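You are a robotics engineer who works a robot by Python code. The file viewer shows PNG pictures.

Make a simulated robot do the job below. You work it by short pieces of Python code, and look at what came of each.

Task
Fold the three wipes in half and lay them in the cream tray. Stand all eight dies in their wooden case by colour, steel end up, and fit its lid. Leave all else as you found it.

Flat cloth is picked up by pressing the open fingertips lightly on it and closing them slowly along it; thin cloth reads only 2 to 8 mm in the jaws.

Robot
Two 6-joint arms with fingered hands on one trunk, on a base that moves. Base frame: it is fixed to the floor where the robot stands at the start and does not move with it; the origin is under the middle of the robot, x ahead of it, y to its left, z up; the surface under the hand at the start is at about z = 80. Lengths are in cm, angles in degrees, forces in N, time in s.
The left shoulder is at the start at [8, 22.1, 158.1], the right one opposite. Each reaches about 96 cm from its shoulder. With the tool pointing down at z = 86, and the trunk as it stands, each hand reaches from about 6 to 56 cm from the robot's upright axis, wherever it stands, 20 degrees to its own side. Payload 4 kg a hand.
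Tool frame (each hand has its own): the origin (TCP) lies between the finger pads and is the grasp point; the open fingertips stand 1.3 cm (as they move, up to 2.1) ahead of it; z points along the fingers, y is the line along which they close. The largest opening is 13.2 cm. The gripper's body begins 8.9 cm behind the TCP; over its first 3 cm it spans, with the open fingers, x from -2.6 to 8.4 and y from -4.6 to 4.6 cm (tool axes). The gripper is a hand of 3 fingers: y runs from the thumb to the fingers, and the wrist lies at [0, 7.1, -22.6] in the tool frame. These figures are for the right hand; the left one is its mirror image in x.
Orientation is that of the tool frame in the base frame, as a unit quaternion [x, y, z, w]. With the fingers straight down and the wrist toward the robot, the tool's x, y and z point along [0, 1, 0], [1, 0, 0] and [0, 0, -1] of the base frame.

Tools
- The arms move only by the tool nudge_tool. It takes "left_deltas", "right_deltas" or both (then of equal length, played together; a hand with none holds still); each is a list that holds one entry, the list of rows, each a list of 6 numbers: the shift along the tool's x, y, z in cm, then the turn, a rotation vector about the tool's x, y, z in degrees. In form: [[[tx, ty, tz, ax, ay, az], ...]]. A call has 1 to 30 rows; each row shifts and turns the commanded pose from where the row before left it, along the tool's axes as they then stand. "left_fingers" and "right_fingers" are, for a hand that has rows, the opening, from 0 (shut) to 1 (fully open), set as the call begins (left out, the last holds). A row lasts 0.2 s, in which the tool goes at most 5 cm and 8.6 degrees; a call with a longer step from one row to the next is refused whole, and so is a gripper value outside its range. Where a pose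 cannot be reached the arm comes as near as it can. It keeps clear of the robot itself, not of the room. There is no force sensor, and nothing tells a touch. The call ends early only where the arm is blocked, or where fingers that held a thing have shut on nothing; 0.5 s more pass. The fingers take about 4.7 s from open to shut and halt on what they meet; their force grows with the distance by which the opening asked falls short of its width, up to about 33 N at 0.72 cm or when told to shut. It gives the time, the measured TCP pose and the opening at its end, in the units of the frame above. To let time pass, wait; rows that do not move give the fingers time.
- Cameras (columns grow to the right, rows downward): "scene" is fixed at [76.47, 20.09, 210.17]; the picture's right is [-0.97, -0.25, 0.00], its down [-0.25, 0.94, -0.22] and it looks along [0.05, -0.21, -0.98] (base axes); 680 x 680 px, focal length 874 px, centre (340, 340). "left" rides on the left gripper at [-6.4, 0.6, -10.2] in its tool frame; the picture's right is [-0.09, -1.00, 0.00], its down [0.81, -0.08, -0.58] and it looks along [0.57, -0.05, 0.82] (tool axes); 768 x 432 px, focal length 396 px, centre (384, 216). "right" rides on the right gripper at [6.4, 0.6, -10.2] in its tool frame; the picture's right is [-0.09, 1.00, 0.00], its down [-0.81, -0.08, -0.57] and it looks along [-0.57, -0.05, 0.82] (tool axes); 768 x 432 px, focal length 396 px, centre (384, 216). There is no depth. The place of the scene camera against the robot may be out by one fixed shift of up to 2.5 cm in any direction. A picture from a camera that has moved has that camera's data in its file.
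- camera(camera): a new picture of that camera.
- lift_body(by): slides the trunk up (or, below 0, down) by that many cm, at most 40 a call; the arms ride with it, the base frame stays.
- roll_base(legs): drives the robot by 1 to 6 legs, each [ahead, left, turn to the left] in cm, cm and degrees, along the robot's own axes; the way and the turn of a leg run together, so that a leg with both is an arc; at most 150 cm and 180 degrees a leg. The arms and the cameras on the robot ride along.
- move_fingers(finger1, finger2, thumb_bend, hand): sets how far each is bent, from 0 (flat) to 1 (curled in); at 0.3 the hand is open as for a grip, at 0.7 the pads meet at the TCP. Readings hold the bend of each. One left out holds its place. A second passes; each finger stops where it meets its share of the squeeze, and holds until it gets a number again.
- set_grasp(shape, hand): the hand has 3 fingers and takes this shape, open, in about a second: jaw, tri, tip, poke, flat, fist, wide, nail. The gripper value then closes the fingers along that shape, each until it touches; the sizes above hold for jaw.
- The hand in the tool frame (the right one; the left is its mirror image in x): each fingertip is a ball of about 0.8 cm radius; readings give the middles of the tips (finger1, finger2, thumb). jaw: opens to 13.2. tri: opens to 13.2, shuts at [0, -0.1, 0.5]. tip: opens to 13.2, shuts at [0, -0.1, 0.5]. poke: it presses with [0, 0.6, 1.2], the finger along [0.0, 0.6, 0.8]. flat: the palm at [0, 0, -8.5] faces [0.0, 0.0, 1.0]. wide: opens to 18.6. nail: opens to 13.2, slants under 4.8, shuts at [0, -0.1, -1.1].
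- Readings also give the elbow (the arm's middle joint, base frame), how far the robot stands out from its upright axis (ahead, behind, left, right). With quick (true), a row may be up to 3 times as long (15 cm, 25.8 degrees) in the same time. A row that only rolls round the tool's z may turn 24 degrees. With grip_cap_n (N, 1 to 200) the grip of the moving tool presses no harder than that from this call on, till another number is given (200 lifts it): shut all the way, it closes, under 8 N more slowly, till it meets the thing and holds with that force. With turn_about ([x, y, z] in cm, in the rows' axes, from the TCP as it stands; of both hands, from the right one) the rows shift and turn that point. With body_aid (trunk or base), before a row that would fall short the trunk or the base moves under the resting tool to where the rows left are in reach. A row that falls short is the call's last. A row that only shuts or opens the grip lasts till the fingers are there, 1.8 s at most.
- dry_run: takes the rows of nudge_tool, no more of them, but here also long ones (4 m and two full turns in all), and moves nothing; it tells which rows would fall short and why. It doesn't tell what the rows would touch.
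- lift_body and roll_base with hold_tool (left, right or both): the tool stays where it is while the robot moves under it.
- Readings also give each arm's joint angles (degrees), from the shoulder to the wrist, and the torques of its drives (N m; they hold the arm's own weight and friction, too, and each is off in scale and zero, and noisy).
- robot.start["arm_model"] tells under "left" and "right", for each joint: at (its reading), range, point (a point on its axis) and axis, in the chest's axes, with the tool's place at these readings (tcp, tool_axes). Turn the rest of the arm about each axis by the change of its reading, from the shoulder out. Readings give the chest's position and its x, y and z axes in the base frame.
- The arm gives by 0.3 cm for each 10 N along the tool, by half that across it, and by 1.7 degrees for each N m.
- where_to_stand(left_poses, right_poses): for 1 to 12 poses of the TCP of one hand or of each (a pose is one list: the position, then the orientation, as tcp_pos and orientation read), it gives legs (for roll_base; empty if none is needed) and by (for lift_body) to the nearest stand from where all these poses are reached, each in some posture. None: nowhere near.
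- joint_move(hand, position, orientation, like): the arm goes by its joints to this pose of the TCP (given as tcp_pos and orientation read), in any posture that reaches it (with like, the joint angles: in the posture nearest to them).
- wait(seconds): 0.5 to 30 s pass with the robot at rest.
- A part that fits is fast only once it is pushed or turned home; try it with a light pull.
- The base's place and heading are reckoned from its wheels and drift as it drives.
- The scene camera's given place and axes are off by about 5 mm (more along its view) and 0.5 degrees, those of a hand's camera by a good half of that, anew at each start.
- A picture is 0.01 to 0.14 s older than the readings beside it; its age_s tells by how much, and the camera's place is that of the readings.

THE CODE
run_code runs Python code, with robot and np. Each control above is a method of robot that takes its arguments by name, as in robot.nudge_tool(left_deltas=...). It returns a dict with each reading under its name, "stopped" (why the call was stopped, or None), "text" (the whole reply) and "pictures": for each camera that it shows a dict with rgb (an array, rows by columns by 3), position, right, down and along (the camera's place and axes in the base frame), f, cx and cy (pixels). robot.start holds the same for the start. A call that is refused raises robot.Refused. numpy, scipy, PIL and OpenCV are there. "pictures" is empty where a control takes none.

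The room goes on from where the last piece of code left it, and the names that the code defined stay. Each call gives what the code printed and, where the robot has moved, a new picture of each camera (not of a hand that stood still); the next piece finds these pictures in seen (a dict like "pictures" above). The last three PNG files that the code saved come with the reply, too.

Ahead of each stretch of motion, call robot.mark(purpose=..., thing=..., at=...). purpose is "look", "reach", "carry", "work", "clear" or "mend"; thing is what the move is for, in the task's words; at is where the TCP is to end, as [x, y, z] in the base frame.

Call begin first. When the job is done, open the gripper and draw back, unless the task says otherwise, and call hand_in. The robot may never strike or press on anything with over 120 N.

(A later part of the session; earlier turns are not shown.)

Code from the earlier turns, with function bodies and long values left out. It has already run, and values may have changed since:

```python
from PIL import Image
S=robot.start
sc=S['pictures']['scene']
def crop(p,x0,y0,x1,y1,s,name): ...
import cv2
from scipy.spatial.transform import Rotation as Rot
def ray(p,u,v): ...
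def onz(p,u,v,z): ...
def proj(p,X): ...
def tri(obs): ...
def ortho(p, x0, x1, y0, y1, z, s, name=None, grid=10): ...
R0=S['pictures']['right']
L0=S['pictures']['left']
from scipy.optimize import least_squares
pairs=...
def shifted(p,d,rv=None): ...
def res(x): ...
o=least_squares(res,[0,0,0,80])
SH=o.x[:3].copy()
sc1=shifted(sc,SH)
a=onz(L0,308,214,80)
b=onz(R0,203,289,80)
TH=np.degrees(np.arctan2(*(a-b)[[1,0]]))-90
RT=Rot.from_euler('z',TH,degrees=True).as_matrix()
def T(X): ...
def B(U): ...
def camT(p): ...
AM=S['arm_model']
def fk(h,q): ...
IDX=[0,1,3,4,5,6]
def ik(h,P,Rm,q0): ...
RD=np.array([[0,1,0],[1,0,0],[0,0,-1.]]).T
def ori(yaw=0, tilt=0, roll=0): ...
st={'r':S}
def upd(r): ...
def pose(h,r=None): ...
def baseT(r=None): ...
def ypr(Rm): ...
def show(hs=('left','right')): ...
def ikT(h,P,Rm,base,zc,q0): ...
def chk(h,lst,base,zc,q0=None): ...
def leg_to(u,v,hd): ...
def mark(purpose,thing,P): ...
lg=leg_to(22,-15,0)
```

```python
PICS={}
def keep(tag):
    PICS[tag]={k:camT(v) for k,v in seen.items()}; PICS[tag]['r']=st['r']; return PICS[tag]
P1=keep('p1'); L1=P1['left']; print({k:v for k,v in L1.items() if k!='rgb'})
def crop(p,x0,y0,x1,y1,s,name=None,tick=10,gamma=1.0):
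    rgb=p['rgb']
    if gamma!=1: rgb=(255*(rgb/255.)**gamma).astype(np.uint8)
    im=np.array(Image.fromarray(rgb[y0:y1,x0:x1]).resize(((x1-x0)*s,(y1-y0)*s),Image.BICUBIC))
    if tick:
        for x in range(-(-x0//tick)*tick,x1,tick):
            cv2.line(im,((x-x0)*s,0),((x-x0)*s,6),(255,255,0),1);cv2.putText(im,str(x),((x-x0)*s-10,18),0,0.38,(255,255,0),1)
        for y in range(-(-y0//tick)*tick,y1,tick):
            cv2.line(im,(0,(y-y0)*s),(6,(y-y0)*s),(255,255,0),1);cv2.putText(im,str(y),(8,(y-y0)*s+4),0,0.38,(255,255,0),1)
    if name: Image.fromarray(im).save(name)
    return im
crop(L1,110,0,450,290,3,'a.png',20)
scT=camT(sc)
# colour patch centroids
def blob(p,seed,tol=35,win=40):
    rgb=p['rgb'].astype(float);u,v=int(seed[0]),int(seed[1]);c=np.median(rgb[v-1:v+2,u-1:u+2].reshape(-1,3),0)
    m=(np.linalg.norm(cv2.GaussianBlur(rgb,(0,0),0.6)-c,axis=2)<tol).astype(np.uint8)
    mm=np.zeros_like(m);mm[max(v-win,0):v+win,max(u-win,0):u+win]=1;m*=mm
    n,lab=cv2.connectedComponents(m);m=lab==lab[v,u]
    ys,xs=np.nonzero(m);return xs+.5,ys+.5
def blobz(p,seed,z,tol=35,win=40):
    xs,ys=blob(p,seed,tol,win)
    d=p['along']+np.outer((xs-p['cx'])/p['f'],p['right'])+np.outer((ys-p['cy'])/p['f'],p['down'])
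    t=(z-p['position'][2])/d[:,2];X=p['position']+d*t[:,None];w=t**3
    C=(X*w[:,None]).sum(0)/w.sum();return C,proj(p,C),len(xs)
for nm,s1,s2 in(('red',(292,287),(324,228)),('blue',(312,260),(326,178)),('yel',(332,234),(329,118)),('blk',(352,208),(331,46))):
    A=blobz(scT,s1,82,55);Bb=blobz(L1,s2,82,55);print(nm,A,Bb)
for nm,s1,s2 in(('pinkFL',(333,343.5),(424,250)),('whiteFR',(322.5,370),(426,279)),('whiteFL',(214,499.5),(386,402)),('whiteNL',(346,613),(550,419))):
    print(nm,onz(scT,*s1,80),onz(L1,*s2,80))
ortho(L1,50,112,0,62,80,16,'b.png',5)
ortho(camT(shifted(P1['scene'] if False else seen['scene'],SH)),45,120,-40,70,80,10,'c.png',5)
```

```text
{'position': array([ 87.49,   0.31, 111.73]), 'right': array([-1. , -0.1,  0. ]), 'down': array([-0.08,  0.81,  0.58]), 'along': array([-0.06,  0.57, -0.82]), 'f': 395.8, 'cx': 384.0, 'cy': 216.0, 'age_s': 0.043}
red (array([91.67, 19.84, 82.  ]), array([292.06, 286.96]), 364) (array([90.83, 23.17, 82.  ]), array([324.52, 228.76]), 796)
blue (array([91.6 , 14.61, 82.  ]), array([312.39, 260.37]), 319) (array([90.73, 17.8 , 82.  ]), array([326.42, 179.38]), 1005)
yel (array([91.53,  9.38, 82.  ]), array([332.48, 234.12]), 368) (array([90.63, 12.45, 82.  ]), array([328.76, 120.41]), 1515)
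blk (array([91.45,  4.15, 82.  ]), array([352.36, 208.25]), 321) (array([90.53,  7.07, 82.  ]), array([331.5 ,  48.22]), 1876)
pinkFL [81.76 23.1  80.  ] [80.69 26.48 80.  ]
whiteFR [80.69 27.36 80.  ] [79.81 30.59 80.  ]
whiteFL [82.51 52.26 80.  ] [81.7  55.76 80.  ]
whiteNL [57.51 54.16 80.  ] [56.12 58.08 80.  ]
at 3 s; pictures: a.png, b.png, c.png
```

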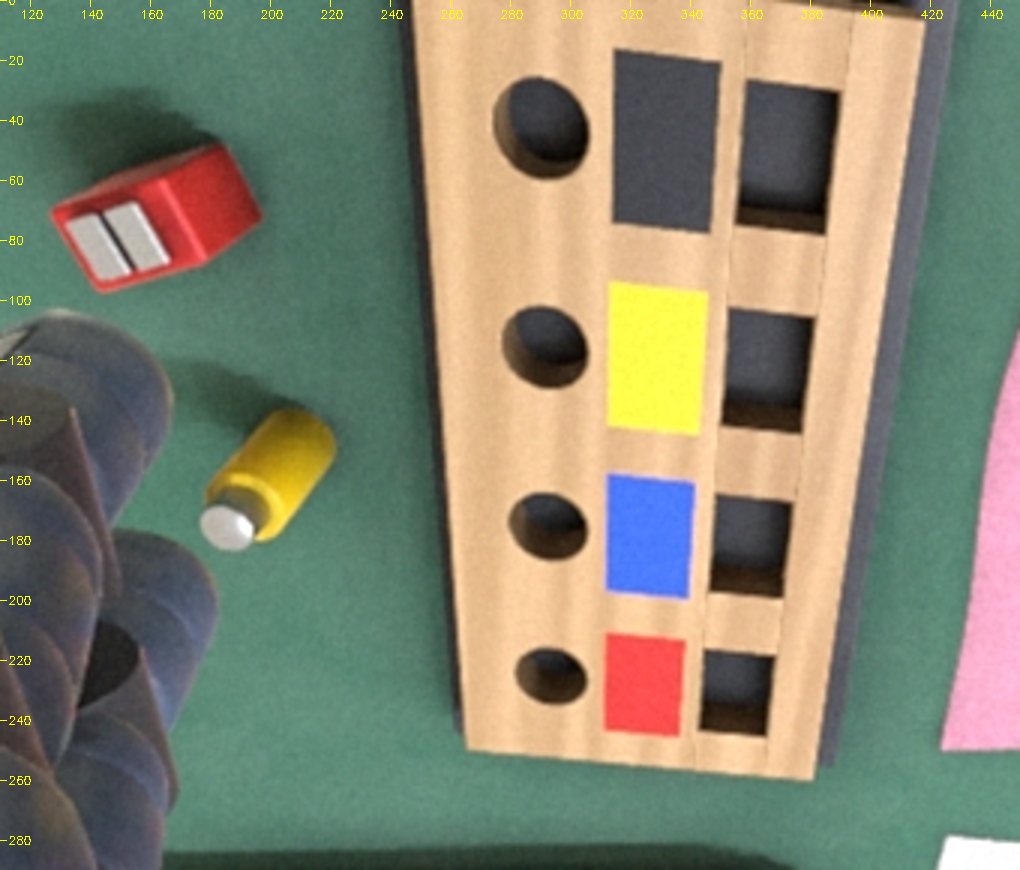

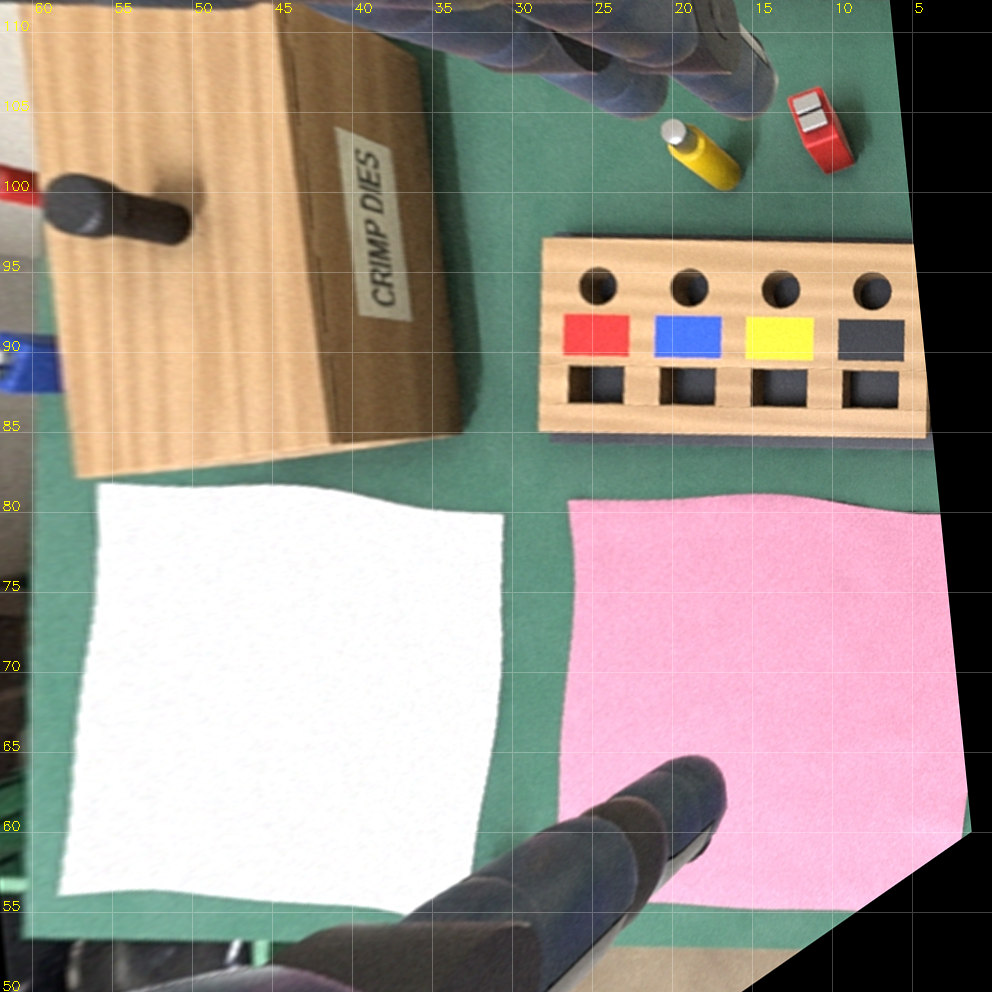

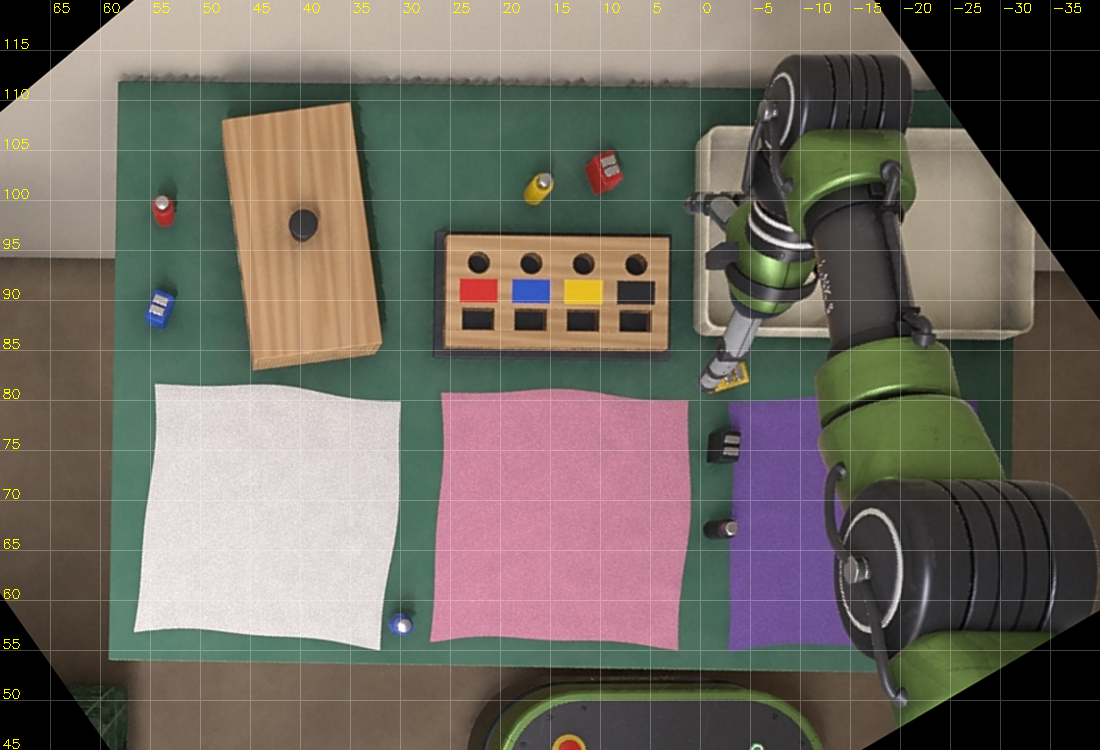

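```python
from scipy.interpolate import PchipInterpolator
CMD={}
def cur6(h,near=None,cmd=False):
    p,Rm=CMD[h] if cmd else pose(h);e=ypr(Rm)
    if near is not None: e[0]+=360*np.round((near-e[0])/360)
    return np.r_[p,e]
YAW={'left':0.,'right':0.}
def plan(wps,v=18.,w=38.,n=None,cmd=False,ramp=0.5,lin=False):
    """wps: {hand:[6-vectors (u,v,z,yaw,tilt,roll)]}; smooth path through them -> list of poses per hand"""
    W={h:np.array([cur6(h,YAW[h],cmd)]+[list(x) for x in l],float) for h,l in wps.items()}
    K=len(next(iter(W.values())))
    seg=np.zeros(K-1)
    for h,A in W.items():
        for i in range(K-1):
            d=np.linalg.norm(A[i+1,:3]-A[i,:3]);an=np.linalg.norm(A[i+1,3:]-A[i,3:])
            seg[i]=max(seg[i],d/v,an/w,1e-3)
    s=np.r_[0,np.cumsum(seg)]
    ss=np.linspace(0,s[-1],400)
    F={h:(PchipInterpolator(s,A) if (K>2 and not lin) else (lambda x,A=A:np.stack([np.interp(x,s,A[:,j]) for j in range(6)],-1))) for h,A in W.items()}
    c=np.zeros(399)
    for h in W:
        X=F[h](ss);Rs=Rot.from_matrix([ori(*x[3:]) for x in X])
        c=np.maximum(c,np.maximum(np.linalg.norm(np.diff(X[:,:3],axis=0),axis=1)/v,np.degrees((Rs[:-1].inv()*Rs[1:]).magnitude())/w))
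    c=np.r_[0,np.cumsum(c+1e-9)];Tt=c[-1]
    ra=min(ramp,max(Tt,0.2))
    if n is None: n=max(1,int(np.ceil((Tt+ra)/0.2)))
    tt=np.linspace(0,1,1001);rr=min(0.5,ra/(n*0.2));vel=np.clip(np.minimum(tt,1-tt)/max(rr,1e-6),0,1);pos=np.r_[0,np.cumsum((vel[1:]+vel[:-1])/2)];pos/=pos[-1]
    sk=np.interp(np.interp(np.arange(n+1)/n,tt,pos)*Tt,c,ss)
    return {h:F[h](sk) for h in W}
def rows_of(X):
    out=[]
    for a_,b_ in zip(X[:-1],X[1:]):
        Ra,Rb=ori(*a_[3:]),ori(*b_[3:])
        out.append([float(x) for x in np.r_[Ra.T@(b_[:3]-a_[:3]),np.degrees(Rot.from_matrix(Ra.T@Rb).as_rotvec())]])
    return out
def dry(PL):
    kw={h+'_deltas':[rows_of(X)[:30]] for h,X in PL.items()}
    r=robot.dry_run(**kw);print('rows',len(next(iter(PL.values())))-1,r['text'] if 'text' in r else r)
def run(PL,fing=None,**kw):
    rows={h:rows_of(X) for h,X in PL.items()};n=len(next(iter(rows.values())))
    for i in range(0,n,30):
        k={h+'_deltas':[rows[h][i:i+30]] for h in rows}
        if fing is not None and i==0:
            for h in rows:
                f=fing[h] if isinstance(fing,dict) else fing
                if f is not None:k[h+'_fingers']=float(f)
        r=upd(robot.nudge_tool(**k,**kw))
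        if r.get('stopped'): print(r['text']);break
    for h,X in PL.items(): CMD[h]=(X[-1,:3].copy(),ori(*X[-1,3:]));YAW[h]=X[-1,3]
    return r
def jchk(PL,zc=None,every=3):
    r=st['r'];b=baseT();zc=zc or r['chest position'][2]
    for h,X in PL.items():
        q=np.array(r[h+'_joint angles']);Q=[];E=[]
        for x in X:
            q,e=ikT(h,x[:3],ori(*x[3:]),b,zc,q);Q.append(q);E.append(e)
        Q=np.array(Q);print(h,'max err %.2f'%max(E),'min',np.round(Q.min(0)),'max',np.round(Q.max(0)),'step',np.round(np.abs(np.diff(Q,axis=0)).max(0)))
PL=plan({'left':[(76,4,107,-90,0,0),(68,-6.5,112,-180,0,0)],'right':[(72,-37,104,90,0,0),(68,-24.5,112,180,0,0)]},w=40)
jchk(PL);dry(PL)
```

```text
left max err 21.05 min [ -27.   56.    0.    2.  -43. -109. -147.] max [ -1.  63.   0.  12.   1. -77.   1.] step [1. 4. 0. 8. 4. 4. 8.]
right max err 2.80 min [ -21.   -4.    0.   41.  -42. -115. -162.] max [  9.  34.   0. 125.  -6. -83. -10.] step [ 2.  5.  0. 10.  5.  3.  9.]
rows 26 left hand would fall short: row 2, 3, 4, 5, 6, 7, 8, 9, 10, 11, 12, 13 (row 2: joint 5 at its end (1 is at the shoulder); short by 0.4 cm and 2.0 degrees; another posture of the arm reaches the last pose; with body_aid the robot looks for a place from which the rows are in reach)
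right hand would fall short: row 1, 2, 3, 4, 5, 6, 7, 8, 9, 10 (row 1: joint 5 at its end (1 is at the shoulder); short by 0.3 cm and 1.0 degrees; another posture of the arm reaches the last pose; with body_aid the robot looks for a place from which the rows are in reach)
left fingertips at the last pose, as now bent (base frame): [[54.6, -25.9, 111.6], [53.7, -28.2, 111.6], [68.1, -32.3, 111.8]]
right fingertips at the last pose, as now bent (base frame): [[47.7, -45.2, 111.6], [48.5, -43.0, 111.6], [62.1, -49.3, 111.7]]
at 3 s; pictures: scene
```

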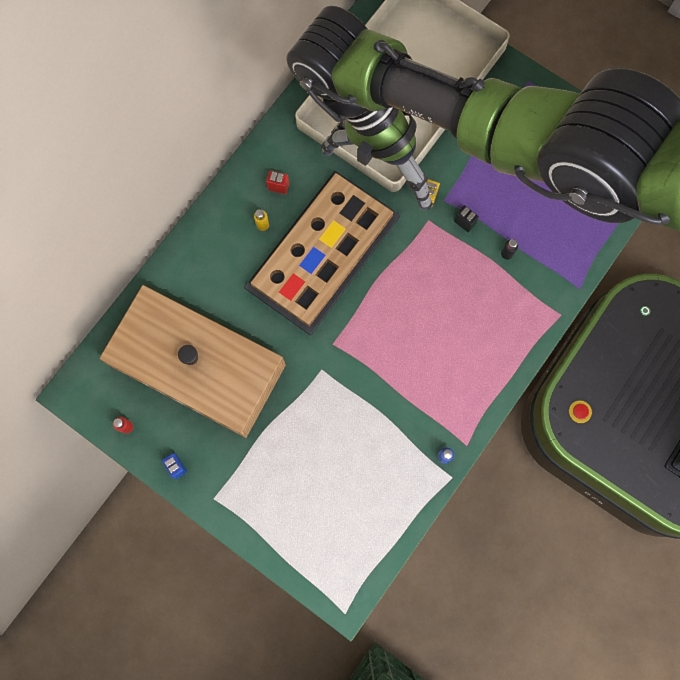

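```python
_ik=ik
def ik(h,P,Rm,q0):
    Wc=P+Rm@np.array([0,7.1,-22.6]);sy=22.08 if h=='left' else -22.08
    d=Wc-np.array([7.4,sy,0.04]);a1=np.degrees(np.arctan2(d[1],d[0]))*(1 if h=='left' else -1)
    L1_,L2_=37.7,34.4;r=np.hypot(d[0],d[1]);D=min(np.hypot(r,d[2]),L1_+L2_-.05)
    el=np.degrees(np.arccos(np.clip((D*D-L1_**2-L2_**2)/(2*L1_*L2_),-1,1)))
    up=np.degrees(np.arctan2(d[2],r))-np.degrees(np.arctan2(L2_*np.sin(np.radians(el)),L1_+L2_*np.cos(np.radians(el))))
    q=np.array(q0,float);q[0]=a1;q[1]=up+84;q[3]=el+12
    return _ik(h,P,Rm,q)
PL=plan({'left':[(84,6,102,-45,8,0),(77,3,105,-100,6,0),(68,-6.5,112,-180,0,0)],'right':[(77,-43,96,45,10,0),(73,-36,103,100,6,0),(68,-24.5,112,180,0,0)]},w=40)
jchk(PL);dry(PL)
```

```text
left max err 1.41 min [ -26.   -2.    0.   12.  -42. -115. -158.] max [ -1.  56.   0. 123.   1. -84.   1.] step [ 1.  5.  0. 10.  5.  3.  8.]
right max err 0.45 min [ -21.   -4.    0.   41.  -41. -115. -162.] max [  9.  34.   0. 125.  -6. -83. -10.] step [2. 4. 0. 8. 4. 2. 7.]
rows 26 left hand would fall short: row 3, 4, 5, 6, 7, 8, 9, 10, 11, 12, 13 (row 3: joint 5 at its end (1 is at the shoulder); short by 0.5 cm and 7.0 degrees; another posture of the arm reaches the last pose; with body_aid the robot looks for a place from which the rows are in reach)
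left fingertips at the last pose, as now bent (base frame): [[54.6, -26.0, 111.6], [53.7, -28.2, 111.6], [68.1, -32.3, 111.8]]
right fingertips at the last pose, as now bent (base frame): [[47.7, -45.2, 111.6], [48.5, -42.9, 111.6], [62.1, -49.3, 111.7]]
at 3 s; pictures: scene
```

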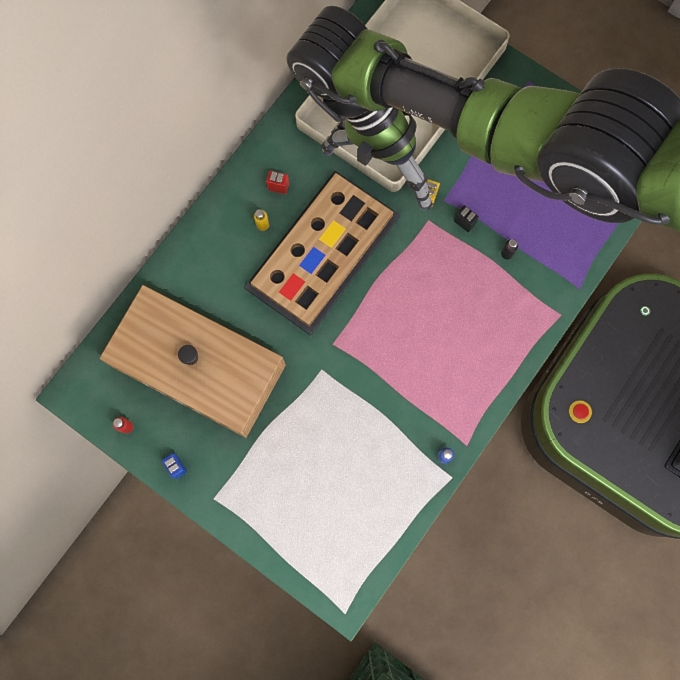

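```python
PL=plan({'left':[(86,6,100,-45,8,0),(80,3,102,-100,8,0),(68,-6.5,112,-180,0,0)],'right':[(77,-43,95.5,45,10,0),(73,-36,102,100,6,0),(68,-24.5,112,180,0,0)]},w=40)
jchk(PL)
kw={h+'_deltas':[rows_of(X)] for h,X in PL.items()};d=robot.dry_run(**kw);print(d['text'])
if 'short' not in d['text']:
    mark('reach','purple wipe',(68,-6.5,82))
    run(PL,fing=0.45);show()
```

```text
left max err 0.04 min [ -26.   -2.    0.   12.  -42. -114. -158.] max [ -1.  56.   0. 123.   1. -81.   1.] step [1. 4. 0. 8. 5. 3. 7.]
right max err 0.45 min [ -21.   -4.    0.   41.  -41. -115. -162.] max [  9.  34.   0. 125.  -6. -82. -10.] step [2. 4. 0. 8. 4. 2. 7.]
every row is in reach
left fingertips at the last pose, as now bent (base frame): [[54.6, -26.0, 111.6], [53.7, -28.2, 111.6], [68.1, -32.3, 111.8]]
right fingertips at the last pose, as now bent (base frame): [[47.7, -45.2, 111.6], [48.5, -42.9, 111.6], [62.1, -49.3, 111.7]]
t 9.1 base [ 22.01 -14.27   0.41] chest z 157.93 out [53.0, 29.0, 32.0, 31.0]
left [ 67.61  -6.51 112.15] yaw/tilt/roll [-179.96    0.1     0.35] w 5.94 q [-25.6, -2.1, 0.0, 123.2, -16.4, -84.1, -158.5] 
    tips [[-1.19, 3.76, 0.54], [1.19, 3.75, 0.54], [0.04, -3.9, 0.38]] bend [0.52, 0.52, 0.52] tq [1.27, 9.67, -0.09, 4.42, -0.12, 0.12, -0.02]
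right [ 67.87 -24.55 112.11] yaw/tilt/roll [179.79   0.04   0.25] w 5.87 q [-20.8, -3.5, 0.0, 124.7, -13.4, -83.2, -161.6] 
    tips [[1.17, 3.73, 0.54], [-1.2, 3.73, 0.62], [0.0, -3.81, 0.39]] bend [0.52, 0.52, 0.52] tq [0.69, 6.24, -0.84, 6.06, -0.32, 0.35, -0.02]
at 9 s; pictures: scene, right, left
```

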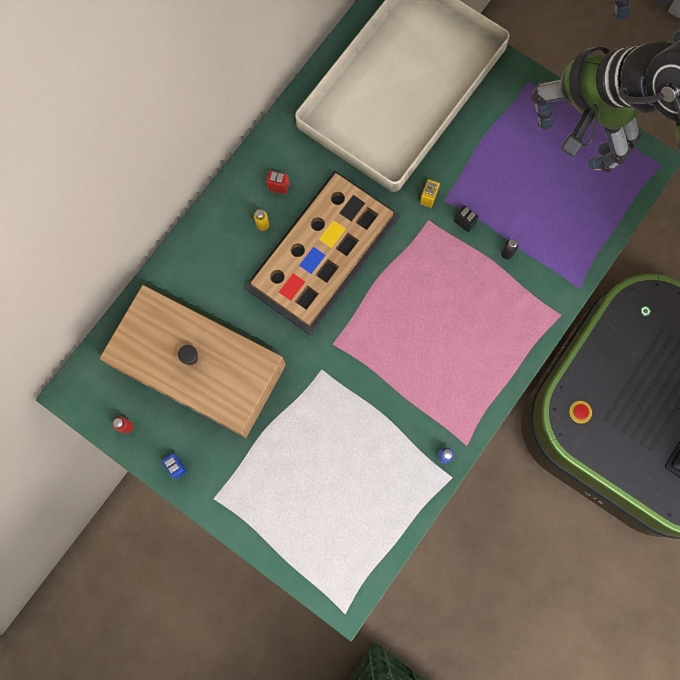

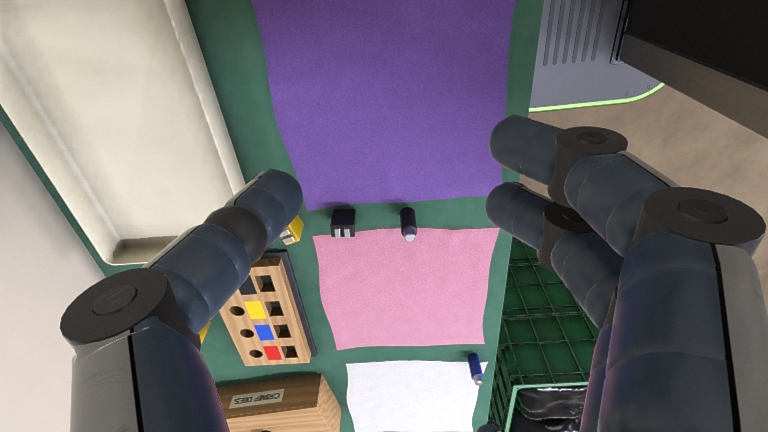

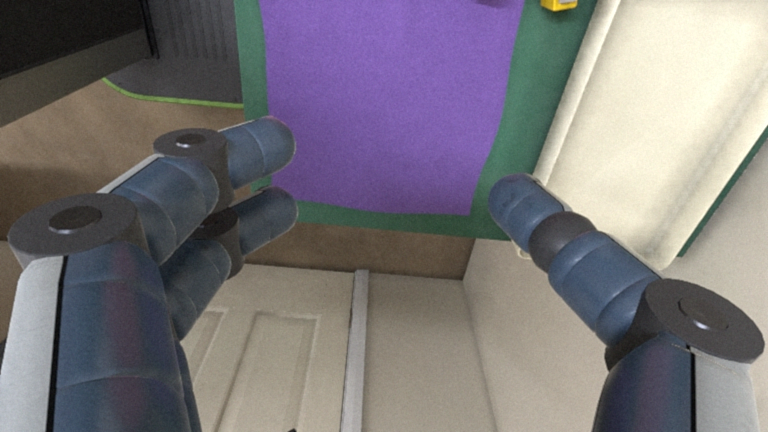

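```python
P2=keep('p2')
mark('reach','purple wipe',(68,-6.5,82))
upd(robot.lift_body(by=-20));show()
```

```text
t 12.1 base [ 22.01 -14.27   0.41] chest z 138.0 out [53.0, 29.0, 32.0, 31.0]
left [67.6  -6.47 92.2 ] yaw/tilt/roll [-179.96    0.2     0.28] w 5.94 q [-25.5, -2.1, 0.0, 123.2, -16.4, -84.0, -158.6] 
    tips [[-1.19, 3.76, 0.54], [1.19, 3.75, 0.54], [0.04, -3.9, 0.38]] bend [0.52, 0.52, 0.52] tq [1.4, 8.7, 0.04, 4.11, -0.1, 0.27, 0.02]
right [ 67.85 -24.55  92.16] yaw/tilt/roll [179.79   0.04   0.25] w 5.87 q [-20.8, -3.5, 0.0, 124.6, -13.4, -83.2, -161.6] 
    tips [[1.17, 3.73, 0.54], [-1.2, 3.73, 0.62], [0.0, -3.81, 0.39]] bend [0.52, 0.52, 0.52] tq [0.72, 6.12, -0.63, 5.62, -0.31, 0.59, -0.09]
at 12 s; pictures: scene, right, left
```

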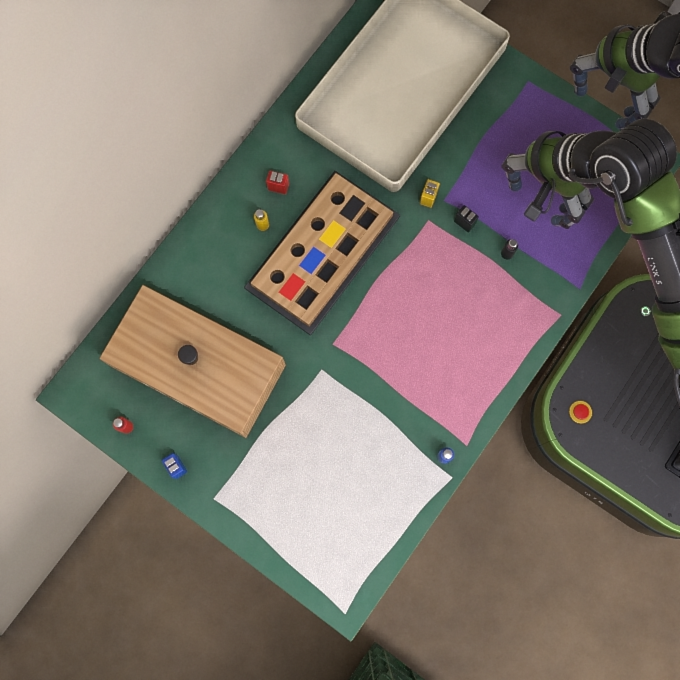

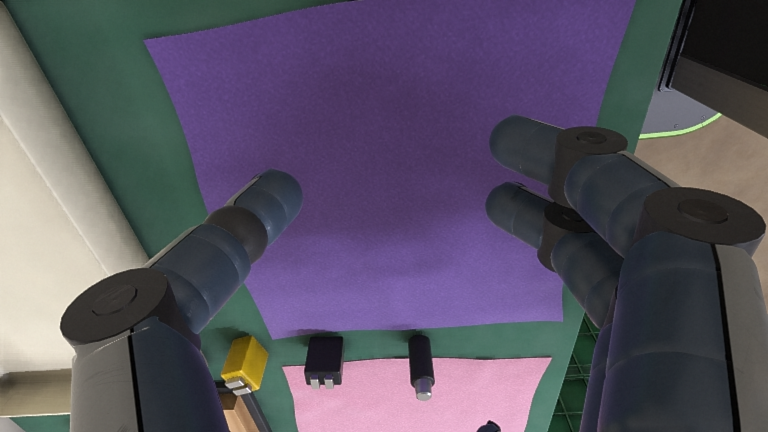

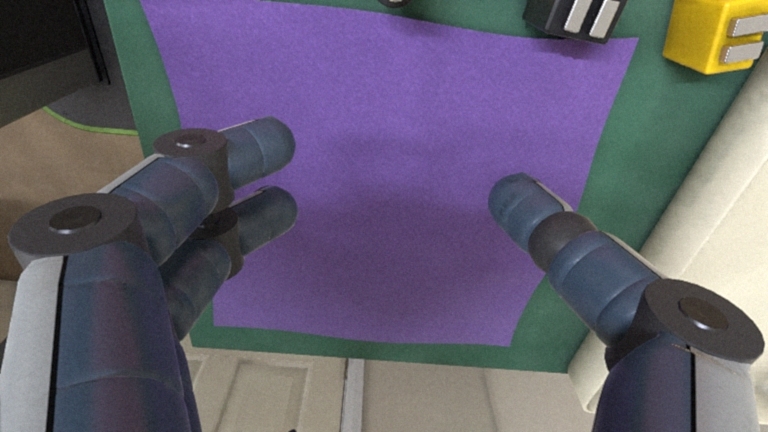

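```python
P3=keep('p3')
def corner(p,u,v,w=5):
    g=p['rgb'].astype(np.float32);g=(g[...,0]+g[...,2]-1.5*g[...,1]).astype(np.float32)
    c=cv2.cornerSubPix(g,np.array([[[u-.5,v-.5]]],np.float32),(w,w),(-1,-1),(3,40,0.01))[0,0]+.5
    return (p,float(c[0]),float(c[1]))
obs={'FL':[(P3['left'],638,38),(P3['right'],272,338),(P2['right'],305,210)],
'FR':[(P3['left'],510,346),(P3['right'],145,40),(P2['left'],469,215)],
'NL':[(P3['right'],562,321)],
'NR':[(P3['left'],214,325)],
'pinkFR':[(P3['right'],282,366),(P2['right'],313,235)],
'pinkNR':[(P3['right'],552,357),(P2['right'],499,228)],
'tableNR':[(P3['left'],192,347)]}
for k,o in obs.items():
    o2=[corner(*x) for x in o];print(k,[np.round(x[1:],1) for x in o2], tri(o2) if len(o)>1 else '',[onz(*x,80.7) for x in o2])
    if len(o)==3: print('   pairs',tri(o2[:2]),tri([o2[0],o2[2]]),tri(o2[1:]))
A=ortho(P3['left'],50,90,-35,5,80.7,14,None,5);Bm=ortho(P3['right'],50,90,-35,5,80.7,14,None,5)
Image.fromarray(np.hstack([A,Bm])).save('a.png')
```

```text
FL [array([639.1,  38. ]), array([272.7, 339.7]), array([307.4, 211.3])] (array([80.05, -3.  , 80.3 ]), [0.49968677319302174, 0.2932545538368736, 0.20960263509027294]) [array([80.38, -2.92, 80.7 ]), array([79.49, -3.76, 80.7 ]), array([79.72, -3.37, 80.7 ])]
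   pairs (array([80.18, -2.96, 80.29]), [0.39428226142740147, 0.394282261427396]) (array([80.1 , -3.03, 80.53]), [0.3481557787495756, 0.3481557787495631]) (array([79.9 , -2.9 , 80.02]), [0.024158480831750376, 0.02415848083173628])
FR [array([509.4, 346.6]), array([143. ,  40.1]), array([469.3, 215.5])] (array([ 80.5 , -27.9 ,  80.52]), [0.20309724303508161, 0.4727302589809499, 0.27733872855177627]) [array([ 80.62, -27.87,  80.7 ]), array([ 79.85, -27.91,  80.7 ]), array([ 80.73, -27.87,  80.7 ])]
   pairs (array([ 80.32, -27.86,  80.55]), [0.3324421157019648, 0.33244211570200777]) (array([ 80.71, -27.93,  80.64]), [0.050438280513680815, 0.05043828051368345]) (array([ 80.5 , -27.92,  80.3 ]), [0.36811473775719566, 0.36811473775720327])
NL [array([563. , 321.6])]  [array([55.03, -3.76, 80.7 ])]
NR [array([214., 326.])]  [array([ 55.53, -27.47,  80.7 ])]
pinkFR [array([282., 367.]), array([312.3, 236. ])] (array([80.08,  1.2 , 80.  ]), [0.027142917702153893, 0.02714291770215958]) [array([79.66,  0.19, 80.7 ]), array([79.9 ,  0.65, 80.7 ])]
pinkNR [array([552.2, 357.7]), array([500. , 227.7])] (array([54.85,  2.12, 80.07]), [0.03375641326741409, 0.0337564132674094]) [array([55.18,  1.16, 80.7 ]), array([55.07,  1.64, 80.7 ])]
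tableNR [array([192.7, 346.7])]  [array([ 53.3 , -30.38,  80.7 ])]
at 12 s; pictures: a.png
```

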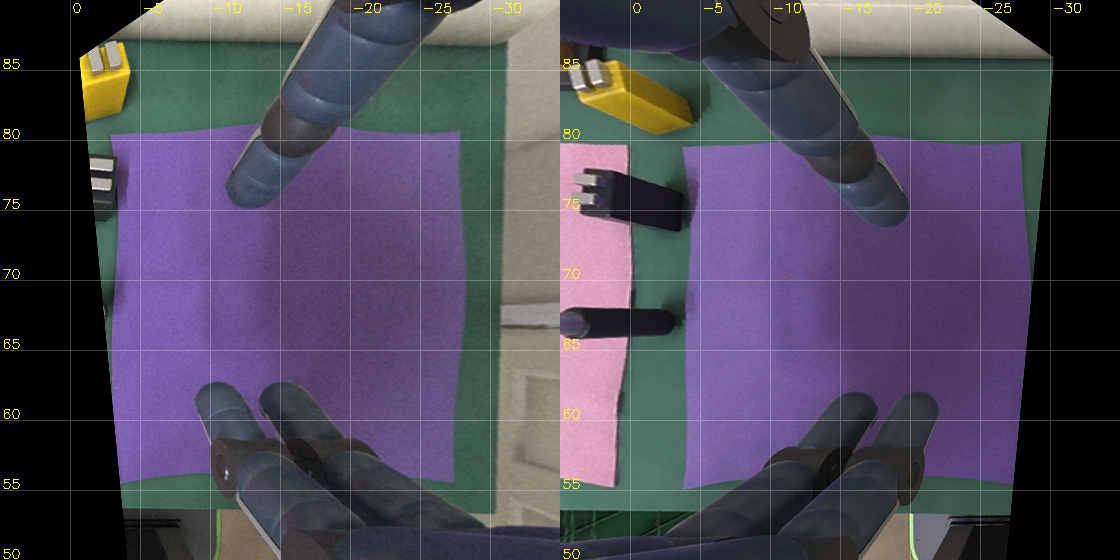

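```python
PICS['p0']={k:camT(v) for k,v in S['pictures'].items()};PICS['p0']['r']=S
def tips_world(h,r):
    p,Rm=pose(h,r);return np.array(r[h+'_fingertips'])@Rm.T+p
def sph_outline(p,C,rad,n=60):
    d=C-p['position'];D=np.linalg.norm(d);d/=D;e1=np.cross(d,p['down']);e1/=np.linalg.norm(e1);e2=np.cross(d,e1)
    a=np.linspace(0,2*np.pi,n,endpoint=False);s=rad/D
    return proj(p,p['position']+D*(np.sqrt(1-s*s)*d+s*(np.outer(np.cos(a),e1)+np.outer(np.sin(a),e2))))
def tipview(p,h,r,rad=0.8,s=4,hw=45):
    out=[]
    for C in tips_world(h,r):
        u,v=proj(p,C);x0,y0=int(u)-hw,int(v)-hw
        im=crop(p,x0,y0,x0+2*hw,y0+2*hw,s,None,20,gamma=0.7)
        for q in sph_outline(p,C,rad): cv2.circle(im,(int((q[0]-x0)*s),int((q[1]-y0)*s)),1,(255,0,0),-1)
        out.append(im)
    return np.hstack(out)
Image.fromarray(np.vstack([tipview(P3['left'],'left',P3['r']),tipview(P3['right'],'right',P3['r'])])).save('a.png')
P0=PICS['p0']
Image.fromarray(np.vstack([tipview(P0['left'],'left',S),tipview(P0['right'],'right',S)])).save('b.png')
for tag in('p0','p2','p3'):
  for h in('left','right'):
    p,Rm=pose(h,PICS[tag]['r']);c=PICS[tag][h];print(tag,h,Rm.T@(c['position']-p),np.round(Rm.T@c['right'],4).tolist(),np.round(Rm.T@c['along'],4).tolist())
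```

```text
p0 left [ -6.43   0.58 -10.22] [-0.0934, -0.9956, 0.0] [0.5736, -0.0538, 0.8174]
p0 right [  6.26   0.62 -10.12] [-0.0916, 0.9958, 0.0017] [-0.571, -0.0539, 0.8192]
p2 left [ -6.38   0.63 -10.22] [-0.0946, -0.9955, -0.001] [0.5718, -0.0551, 0.8185]
p2 right [  6.53   0.53 -10.09] [-0.0911, 0.9958, -0.0012] [-0.5743, -0.0516, 0.8171]
p3 left [ -6.37   0.61 -10.23] [-0.0947, -0.9955, 0.0003] [0.5707, -0.0541, 0.8193]
p3 right [  6.52   0.53 -10.11] [-0.0913, 0.9958, -0.0014] [-0.5743, -0.0515, 0.817]
at 12 s; pictures: a.png, b.png
```

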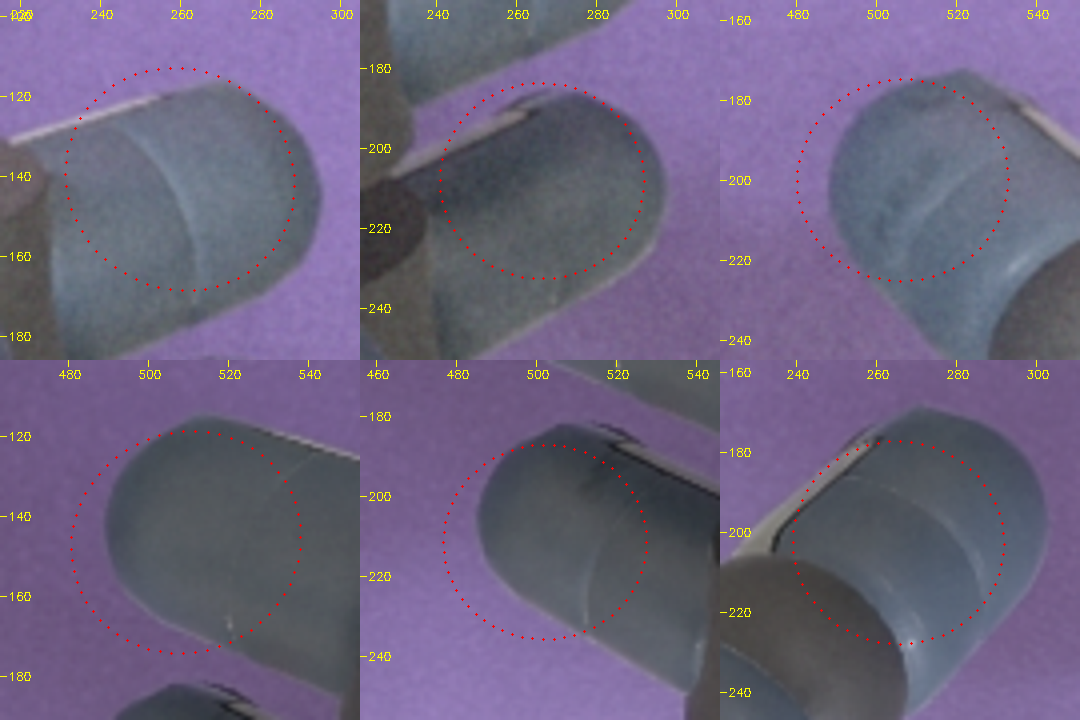

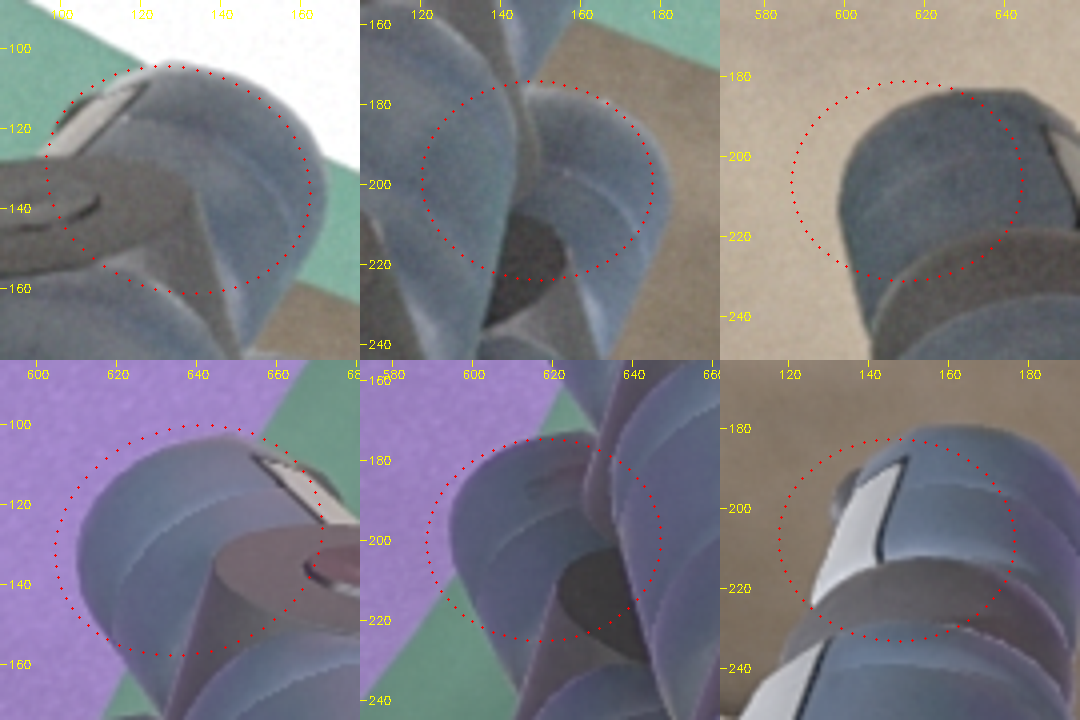

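```python
def axes(p): return np.stack([p['right'],p['down'],p['along']],1)
def corr(p,m):
    A=Rot.from_matrix(axes(p)).as_matrix();q=dict(p);q['position']=p['position']+A@m[:3]
    A2=A@Rot.from_rotvec(np.radians(m[3:])).as_matrix();q['right'],q['down'],q['along']=A2.T;return q
def odo(p,o):
    Rz=Rot.from_euler('z',o[2],degrees=True).as_matrix();q=dict(p);c=np.array([70,0,0.])
    q['position']=Rz@(p['position']-c)+c+[o[0],o[1],0]
    for k in('right','down','along'):q[k]=Rz@p[k]
    return q
NOM={}
for h,sg in(('left',-1),('right',1)):
    rt=np.array([-0.0932,sg*0.9956,0]);al=np.array([-sg*0.5724,-0.0536,0.8182]);al/=np.linalg.norm(al);rt-=al*(al@rt);rt/=np.linalg.norm(rt)
    NOM[h]=dict(position=np.array([sg*6.4,0.6,-10.2]),right=rt,down=np.cross(al,rt),along=al,f=395.8,cx=384.,cy=216.)
# observations: name,(tag,cam),u,v
OB=[('puFL','p3','left',638.3,38.0),('puFL','p3','right',272.3,339),('puFL','p2','right',306,210.5),('puFL','p0','right',696,38),('puFL','p0','scene',444,200.5),
('puFR','p3','left',509.6,346.4),('puFR','p3','right',144,40.1),('puFR','p2','left',469.3,215.3),('puFR','p0','right',513,321),('puFR','p0','scene',529.5,82),
('puNL','p3','right',562.6,321.4),('puNL','p0','scene',582,287.5),
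('puNR','p3','left',214,325.6),('puNR','p0','right',232,268),('puNR','p2','scene',662,158.5),
('piFR','p3','right',282,366.6),('piFR','p2','right',312.6,235.6),('piFR','p0','scene',429,221),
('piNR','p3','right',552.2,357.4),('piNR','p2','right',499.6,227.8),('piNR','p0','scene',561,316),
('piFL','p1','left',424,250),('piFL','p0','scene',333,343.5),('piFL','p2','right',336.5,350),
('piNL','p2','right',484,344),('piNL','p0','scene',468,445),
('whFR','p1','left',426,279),('whFR','p0','scene',322.5,370),('whFR','p2','right',346,364),
('whFL','p1','left',386,402),('whFL','p0','scene',214,499.5),
('whNL','p1','left',550,419),('whNL','p0','scene',346,613),('whNL','p0','left',287,184),
('tNL','p0','left',308,214),('tNL','p0','scene',353,641),
('tNR','p3','left',192.4,346.8),('tNR','p0','right',203,289),
('Cr','p0','scene',292.06,286.96),('Cr','p1','left',324.52,228.76),('Cb','p0','scene',312.39,260.37),('Cb','p1','left',326.42,179.38),
('Cy','p0','scene',332.48,234.12),('Cy','p1','left',328.76,120.41),('Ck','p0','scene',352.36,208.25),('Ck','p1','left',331.5,48.22)]
for nm,s in(('Cr',(272,353)),('Cb',(264,332)),('Cy',(255,310))):
    c=blobz(P2['right'],s,82.5,45)[1];OB.append((nm,'p2','right',*c));print(nm,c)
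TIPOFF={'left':(8.0,2.0),'right':(9.5,-5.0)}
names=sorted({o[0] for o in OB})
def unpack(x): return dict(left=x[0:6],right=x[6:12],scene=x[12:18],odo=x[18:21],zt=x[21],zc=x[22],pts=x[23:].reshape(-1,2))
def camfix(u,tag,cam):
    p=corr(PICS[tag][cam],u[cam])
    if tag=='p0' and cam!='scene': p=odo(p,u['odo'])
    return p
def res(x):
    u=unpack(x);r=[];cache={}
    for nm,tag,cam,a_,b_ in OB:
        if (tag,cam) not in cache: cache[tag,cam]=camfix(u,tag,cam)
        X=np.r_[u['pts'][names.index(nm)],u['zc'] if nm[0]=='C' else u['zt']-(0.1 if nm[0]=='t' else 0)]
        r+=list((proj(cache[tag,cam],X)-[a_,b_])/(0.7 if cam=='scene' else 1.0))
    for h in('left','right'):
        r+=list(u[h][:3]/0.3)+list(u[h][3:]/0.3)
        X=np.array([0,0,0.5]);r+=list((proj(corr(NOM[h],u[h]),X)-proj(NOM[h],X)-TIPOFF[h])/2)
    r+=list(u['scene'][:3]/2)+list(u['scene'][3:]/0.5)+list(u['odo']/[0.5,0.5,0.4])
    return np.array(r)
x0=np.r_[np.zeros(21),80.2,82.5,np.concatenate([onz(PICS[o[1]][o[2]],o[3],o[4],80.5)[:2] for o in [next(o for o in OB if o[0]==n) for n in names]])]
o=least_squares(res,x0,loss='soft_l1');CAL=unpack(o.x)
sd=np.sqrt(np.diag(np.linalg.inv(o.jac.T@o.jac)))
print({k:v for k,v in CAL.items() if k!='pts'},'sd z',sd[21:23],'rms',np.sqrt(np.mean(o.fun**2)))
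print({n:np.round(p,2).tolist() for n,p in zip(names,CAL['pts'])})
print([(OB[i][:3],np.round(o.fun[2*i:2*i+2],1).tolist()) for i in range(len(OB)) if np.abs(o.fun[2*i:2*i+2]).max()>1.3])
SCN=corr(PICS['p0']['scene'],CAL['scene'])
def scene_now():
    q=dict(SCN);q['rgb']=seen['scene']['rgb'];return q
def cam(h,tag=None): return corr(PICS[tag][h] if tag else camT(seen[h]),CAL[h])
ortho(SCN,50,115,-35,62,CAL['zt'],11,'a.png',5)
ortho(cam('right','p2'),50,115,-35,30,CAL['zt'],11,'b.png',5)
ortho(cam('left','p2'),50,115,-35,30,CAL['zt'],11,'c.png',5)
```

```text
Cr [272.65 353.21]
Cb [264.49 332.71]
Cy [255.43 310.3 ]
{'left': array([-0.21, -0.06,  0.33,  0.04, -0.05, -0.3 ]), 'right': array([-0.3 ,  0.18, -0.25,  0.09,  0.09,  0.07]), 'scene': array([ 0.49,  2.38, -0.46, -0.05, -0.69,  0.09]), 'odo': array([-0.16, -0.14, -0.36]), 'zt': np.float64(80.27504178561315), 'zc': np.float64(82.58726654620686)} sd z [0.14 0.19] rms 0.9145740753980129
{'Cb': [90.88, 17.45], 'Ck': [90.73, 7.04], 'Cr': [90.96, 22.66], 'Cy': [90.81, 12.26], 'piFL': [81.1, 25.95], 'piFR': [80.26, 1.09], 'piNL': [55.92, 26.9], 'piNR': [55.08, 2.22], 'puFL': [80.13, -3.05], 'puFR': [80.45, -27.88], 'puNL': [54.95, -3.21], 'puNR': [55.29, -27.82], 'tNL': [53.97, 59.34], 'tNR': [52.95, -30.95], 'whFL': [81.9, 54.94], 'whFR': [80.12, 30.12], 'whNL': [56.89, 56.85]}
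[(('puFL', 'p2', 'right'), [1.3, 0.5]), (('puFR', 'p0', 'scene'), [-2.2, -1.3]), (('puNL', 'p3', 'right'), [0.1, -2.1]), (('puNR', 'p2', 'scene'), [-0.1, 8.1])]
at 12 s; pictures: a.png, b.png, c.png
```

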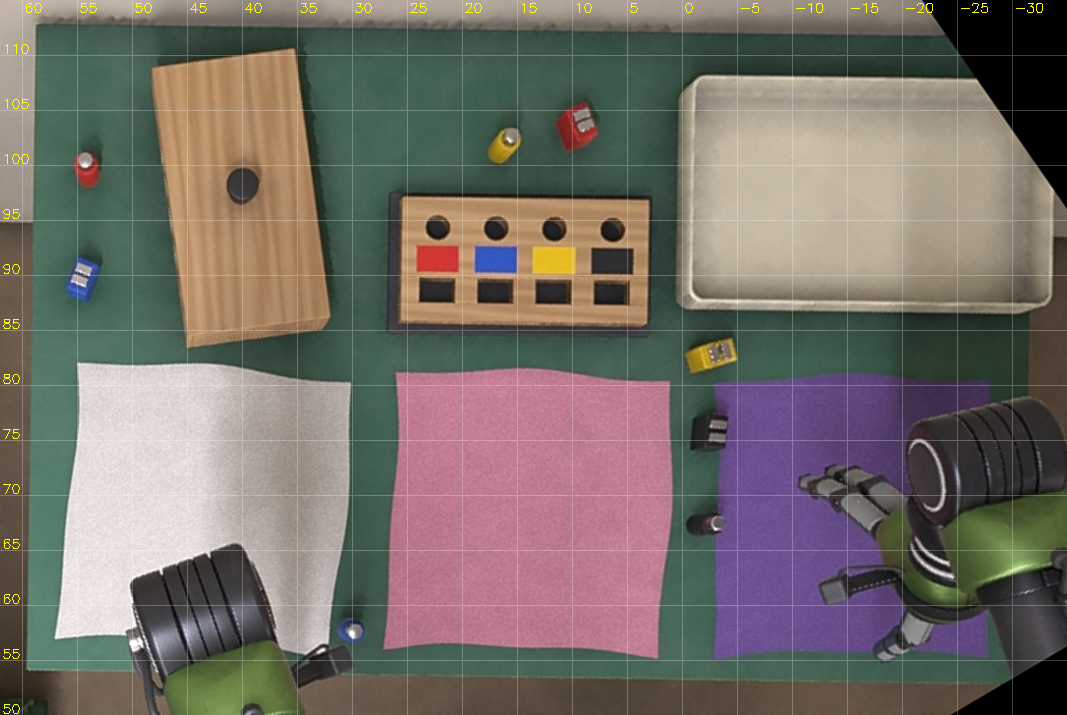

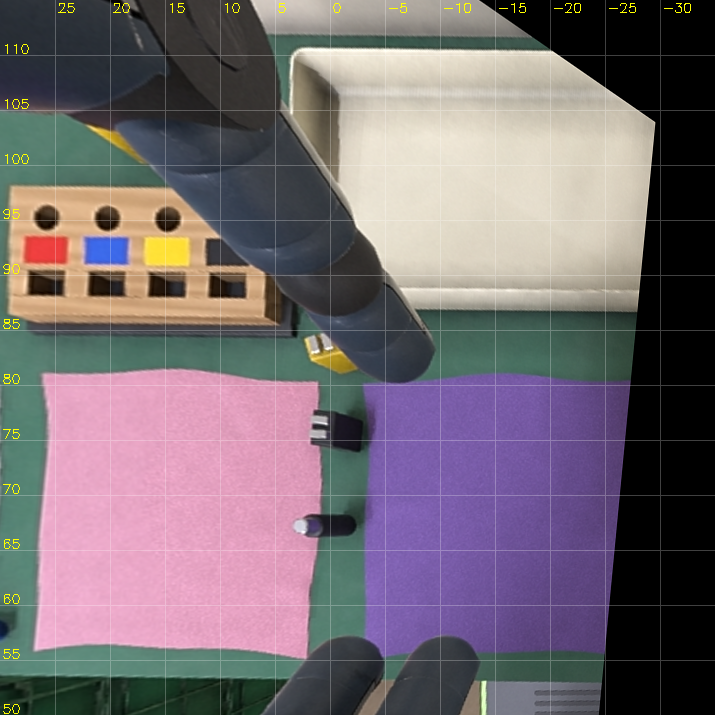

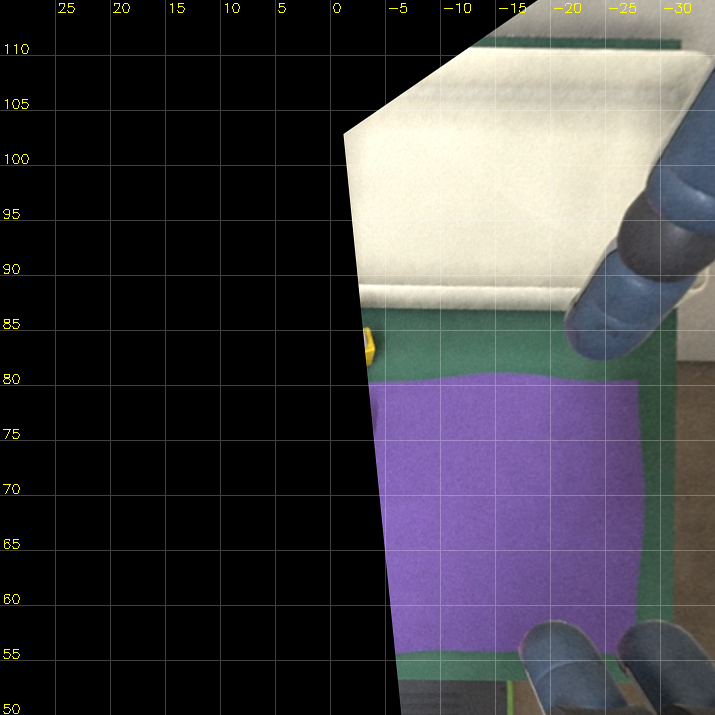

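```python
def campose(h,c=None):
    c=c or camT(seen[h]);Rm=Rot.from_matrix(axes(c)@axes(NOM[h]).T).as_matrix();return c['position']-Rm@NOM[h]['position'],Rm
for h in('left','right'):
    p,Rm=campose(h);print(h,p,ypr(Rm),pose(h)[0])
    CMD[h]=((p+pose(h)[0])/2,Rm)
mark('reach','purple wipe',(67.8,-6,81.3))
PL=plan({'left':[(67.8,-6.1,83,-180,-1,0),(67.8,-6.1,81.35,-180,-1,0)],'right':[(68.05,-24.9,83,180,-1,0),(68.05,-24.9,81.35,180,-1,0)]},v=7,ramp=0.7,cmd=True)
print(PL['left'][:,2]);run(PL);show()
```

```text
left [67.59 -6.48 92.22] [-179.87    0.17    0.39] [67.6  -6.47 92.2 ]
right [ 67.9  -24.65  92.08] [179.9   -0.03   0.38] [ 67.85 -24.55  92.16]
[92.21 92.03 91.48 90.57 89.34 88.06 86.78 85.51 84.23 82.99 82.08 81.53 81.35]
t 15.0 base [ 22.01 -14.27   0.41] chest z 138.02 out [53.0, 29.0, 32.0, 31.0]
left [67.79 -6.17 81.5 ] yaw/tilt/roll [-179.96   -0.54   -0.18] w 5.94 q [-24.3, -6.1, 0.0, 108.8, -16.3, -66.6, -154.1] 
    tips [[-1.23, 3.79, 0.53], [1.21, 3.82, 0.49], [-0.01, -3.81, 0.44]] bend [0.52, 0.52, 0.52] tq [1.59, 5.98, 0.03, 2.92, 0.09, -0.03, -0.01]
right [ 68.04 -24.87  81.56] yaw/tilt/roll [179.89  -0.77  -0.3 ] w 5.84 q [-20.2, -7.1, 0.0, 109.9, -14.4, -66.2, -158.0] 
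    tips [[1.17, 3.73, 0.54], [-1.2, 3.73, 0.62], [0.0, -3.81, 0.39]] bend [0.52, 0.52, 0.52] tq [1.28, 3.41, -0.56, 4.45, -0.24, 0.22, -0.16]
at 15 s; pictures: scene, right, left
```

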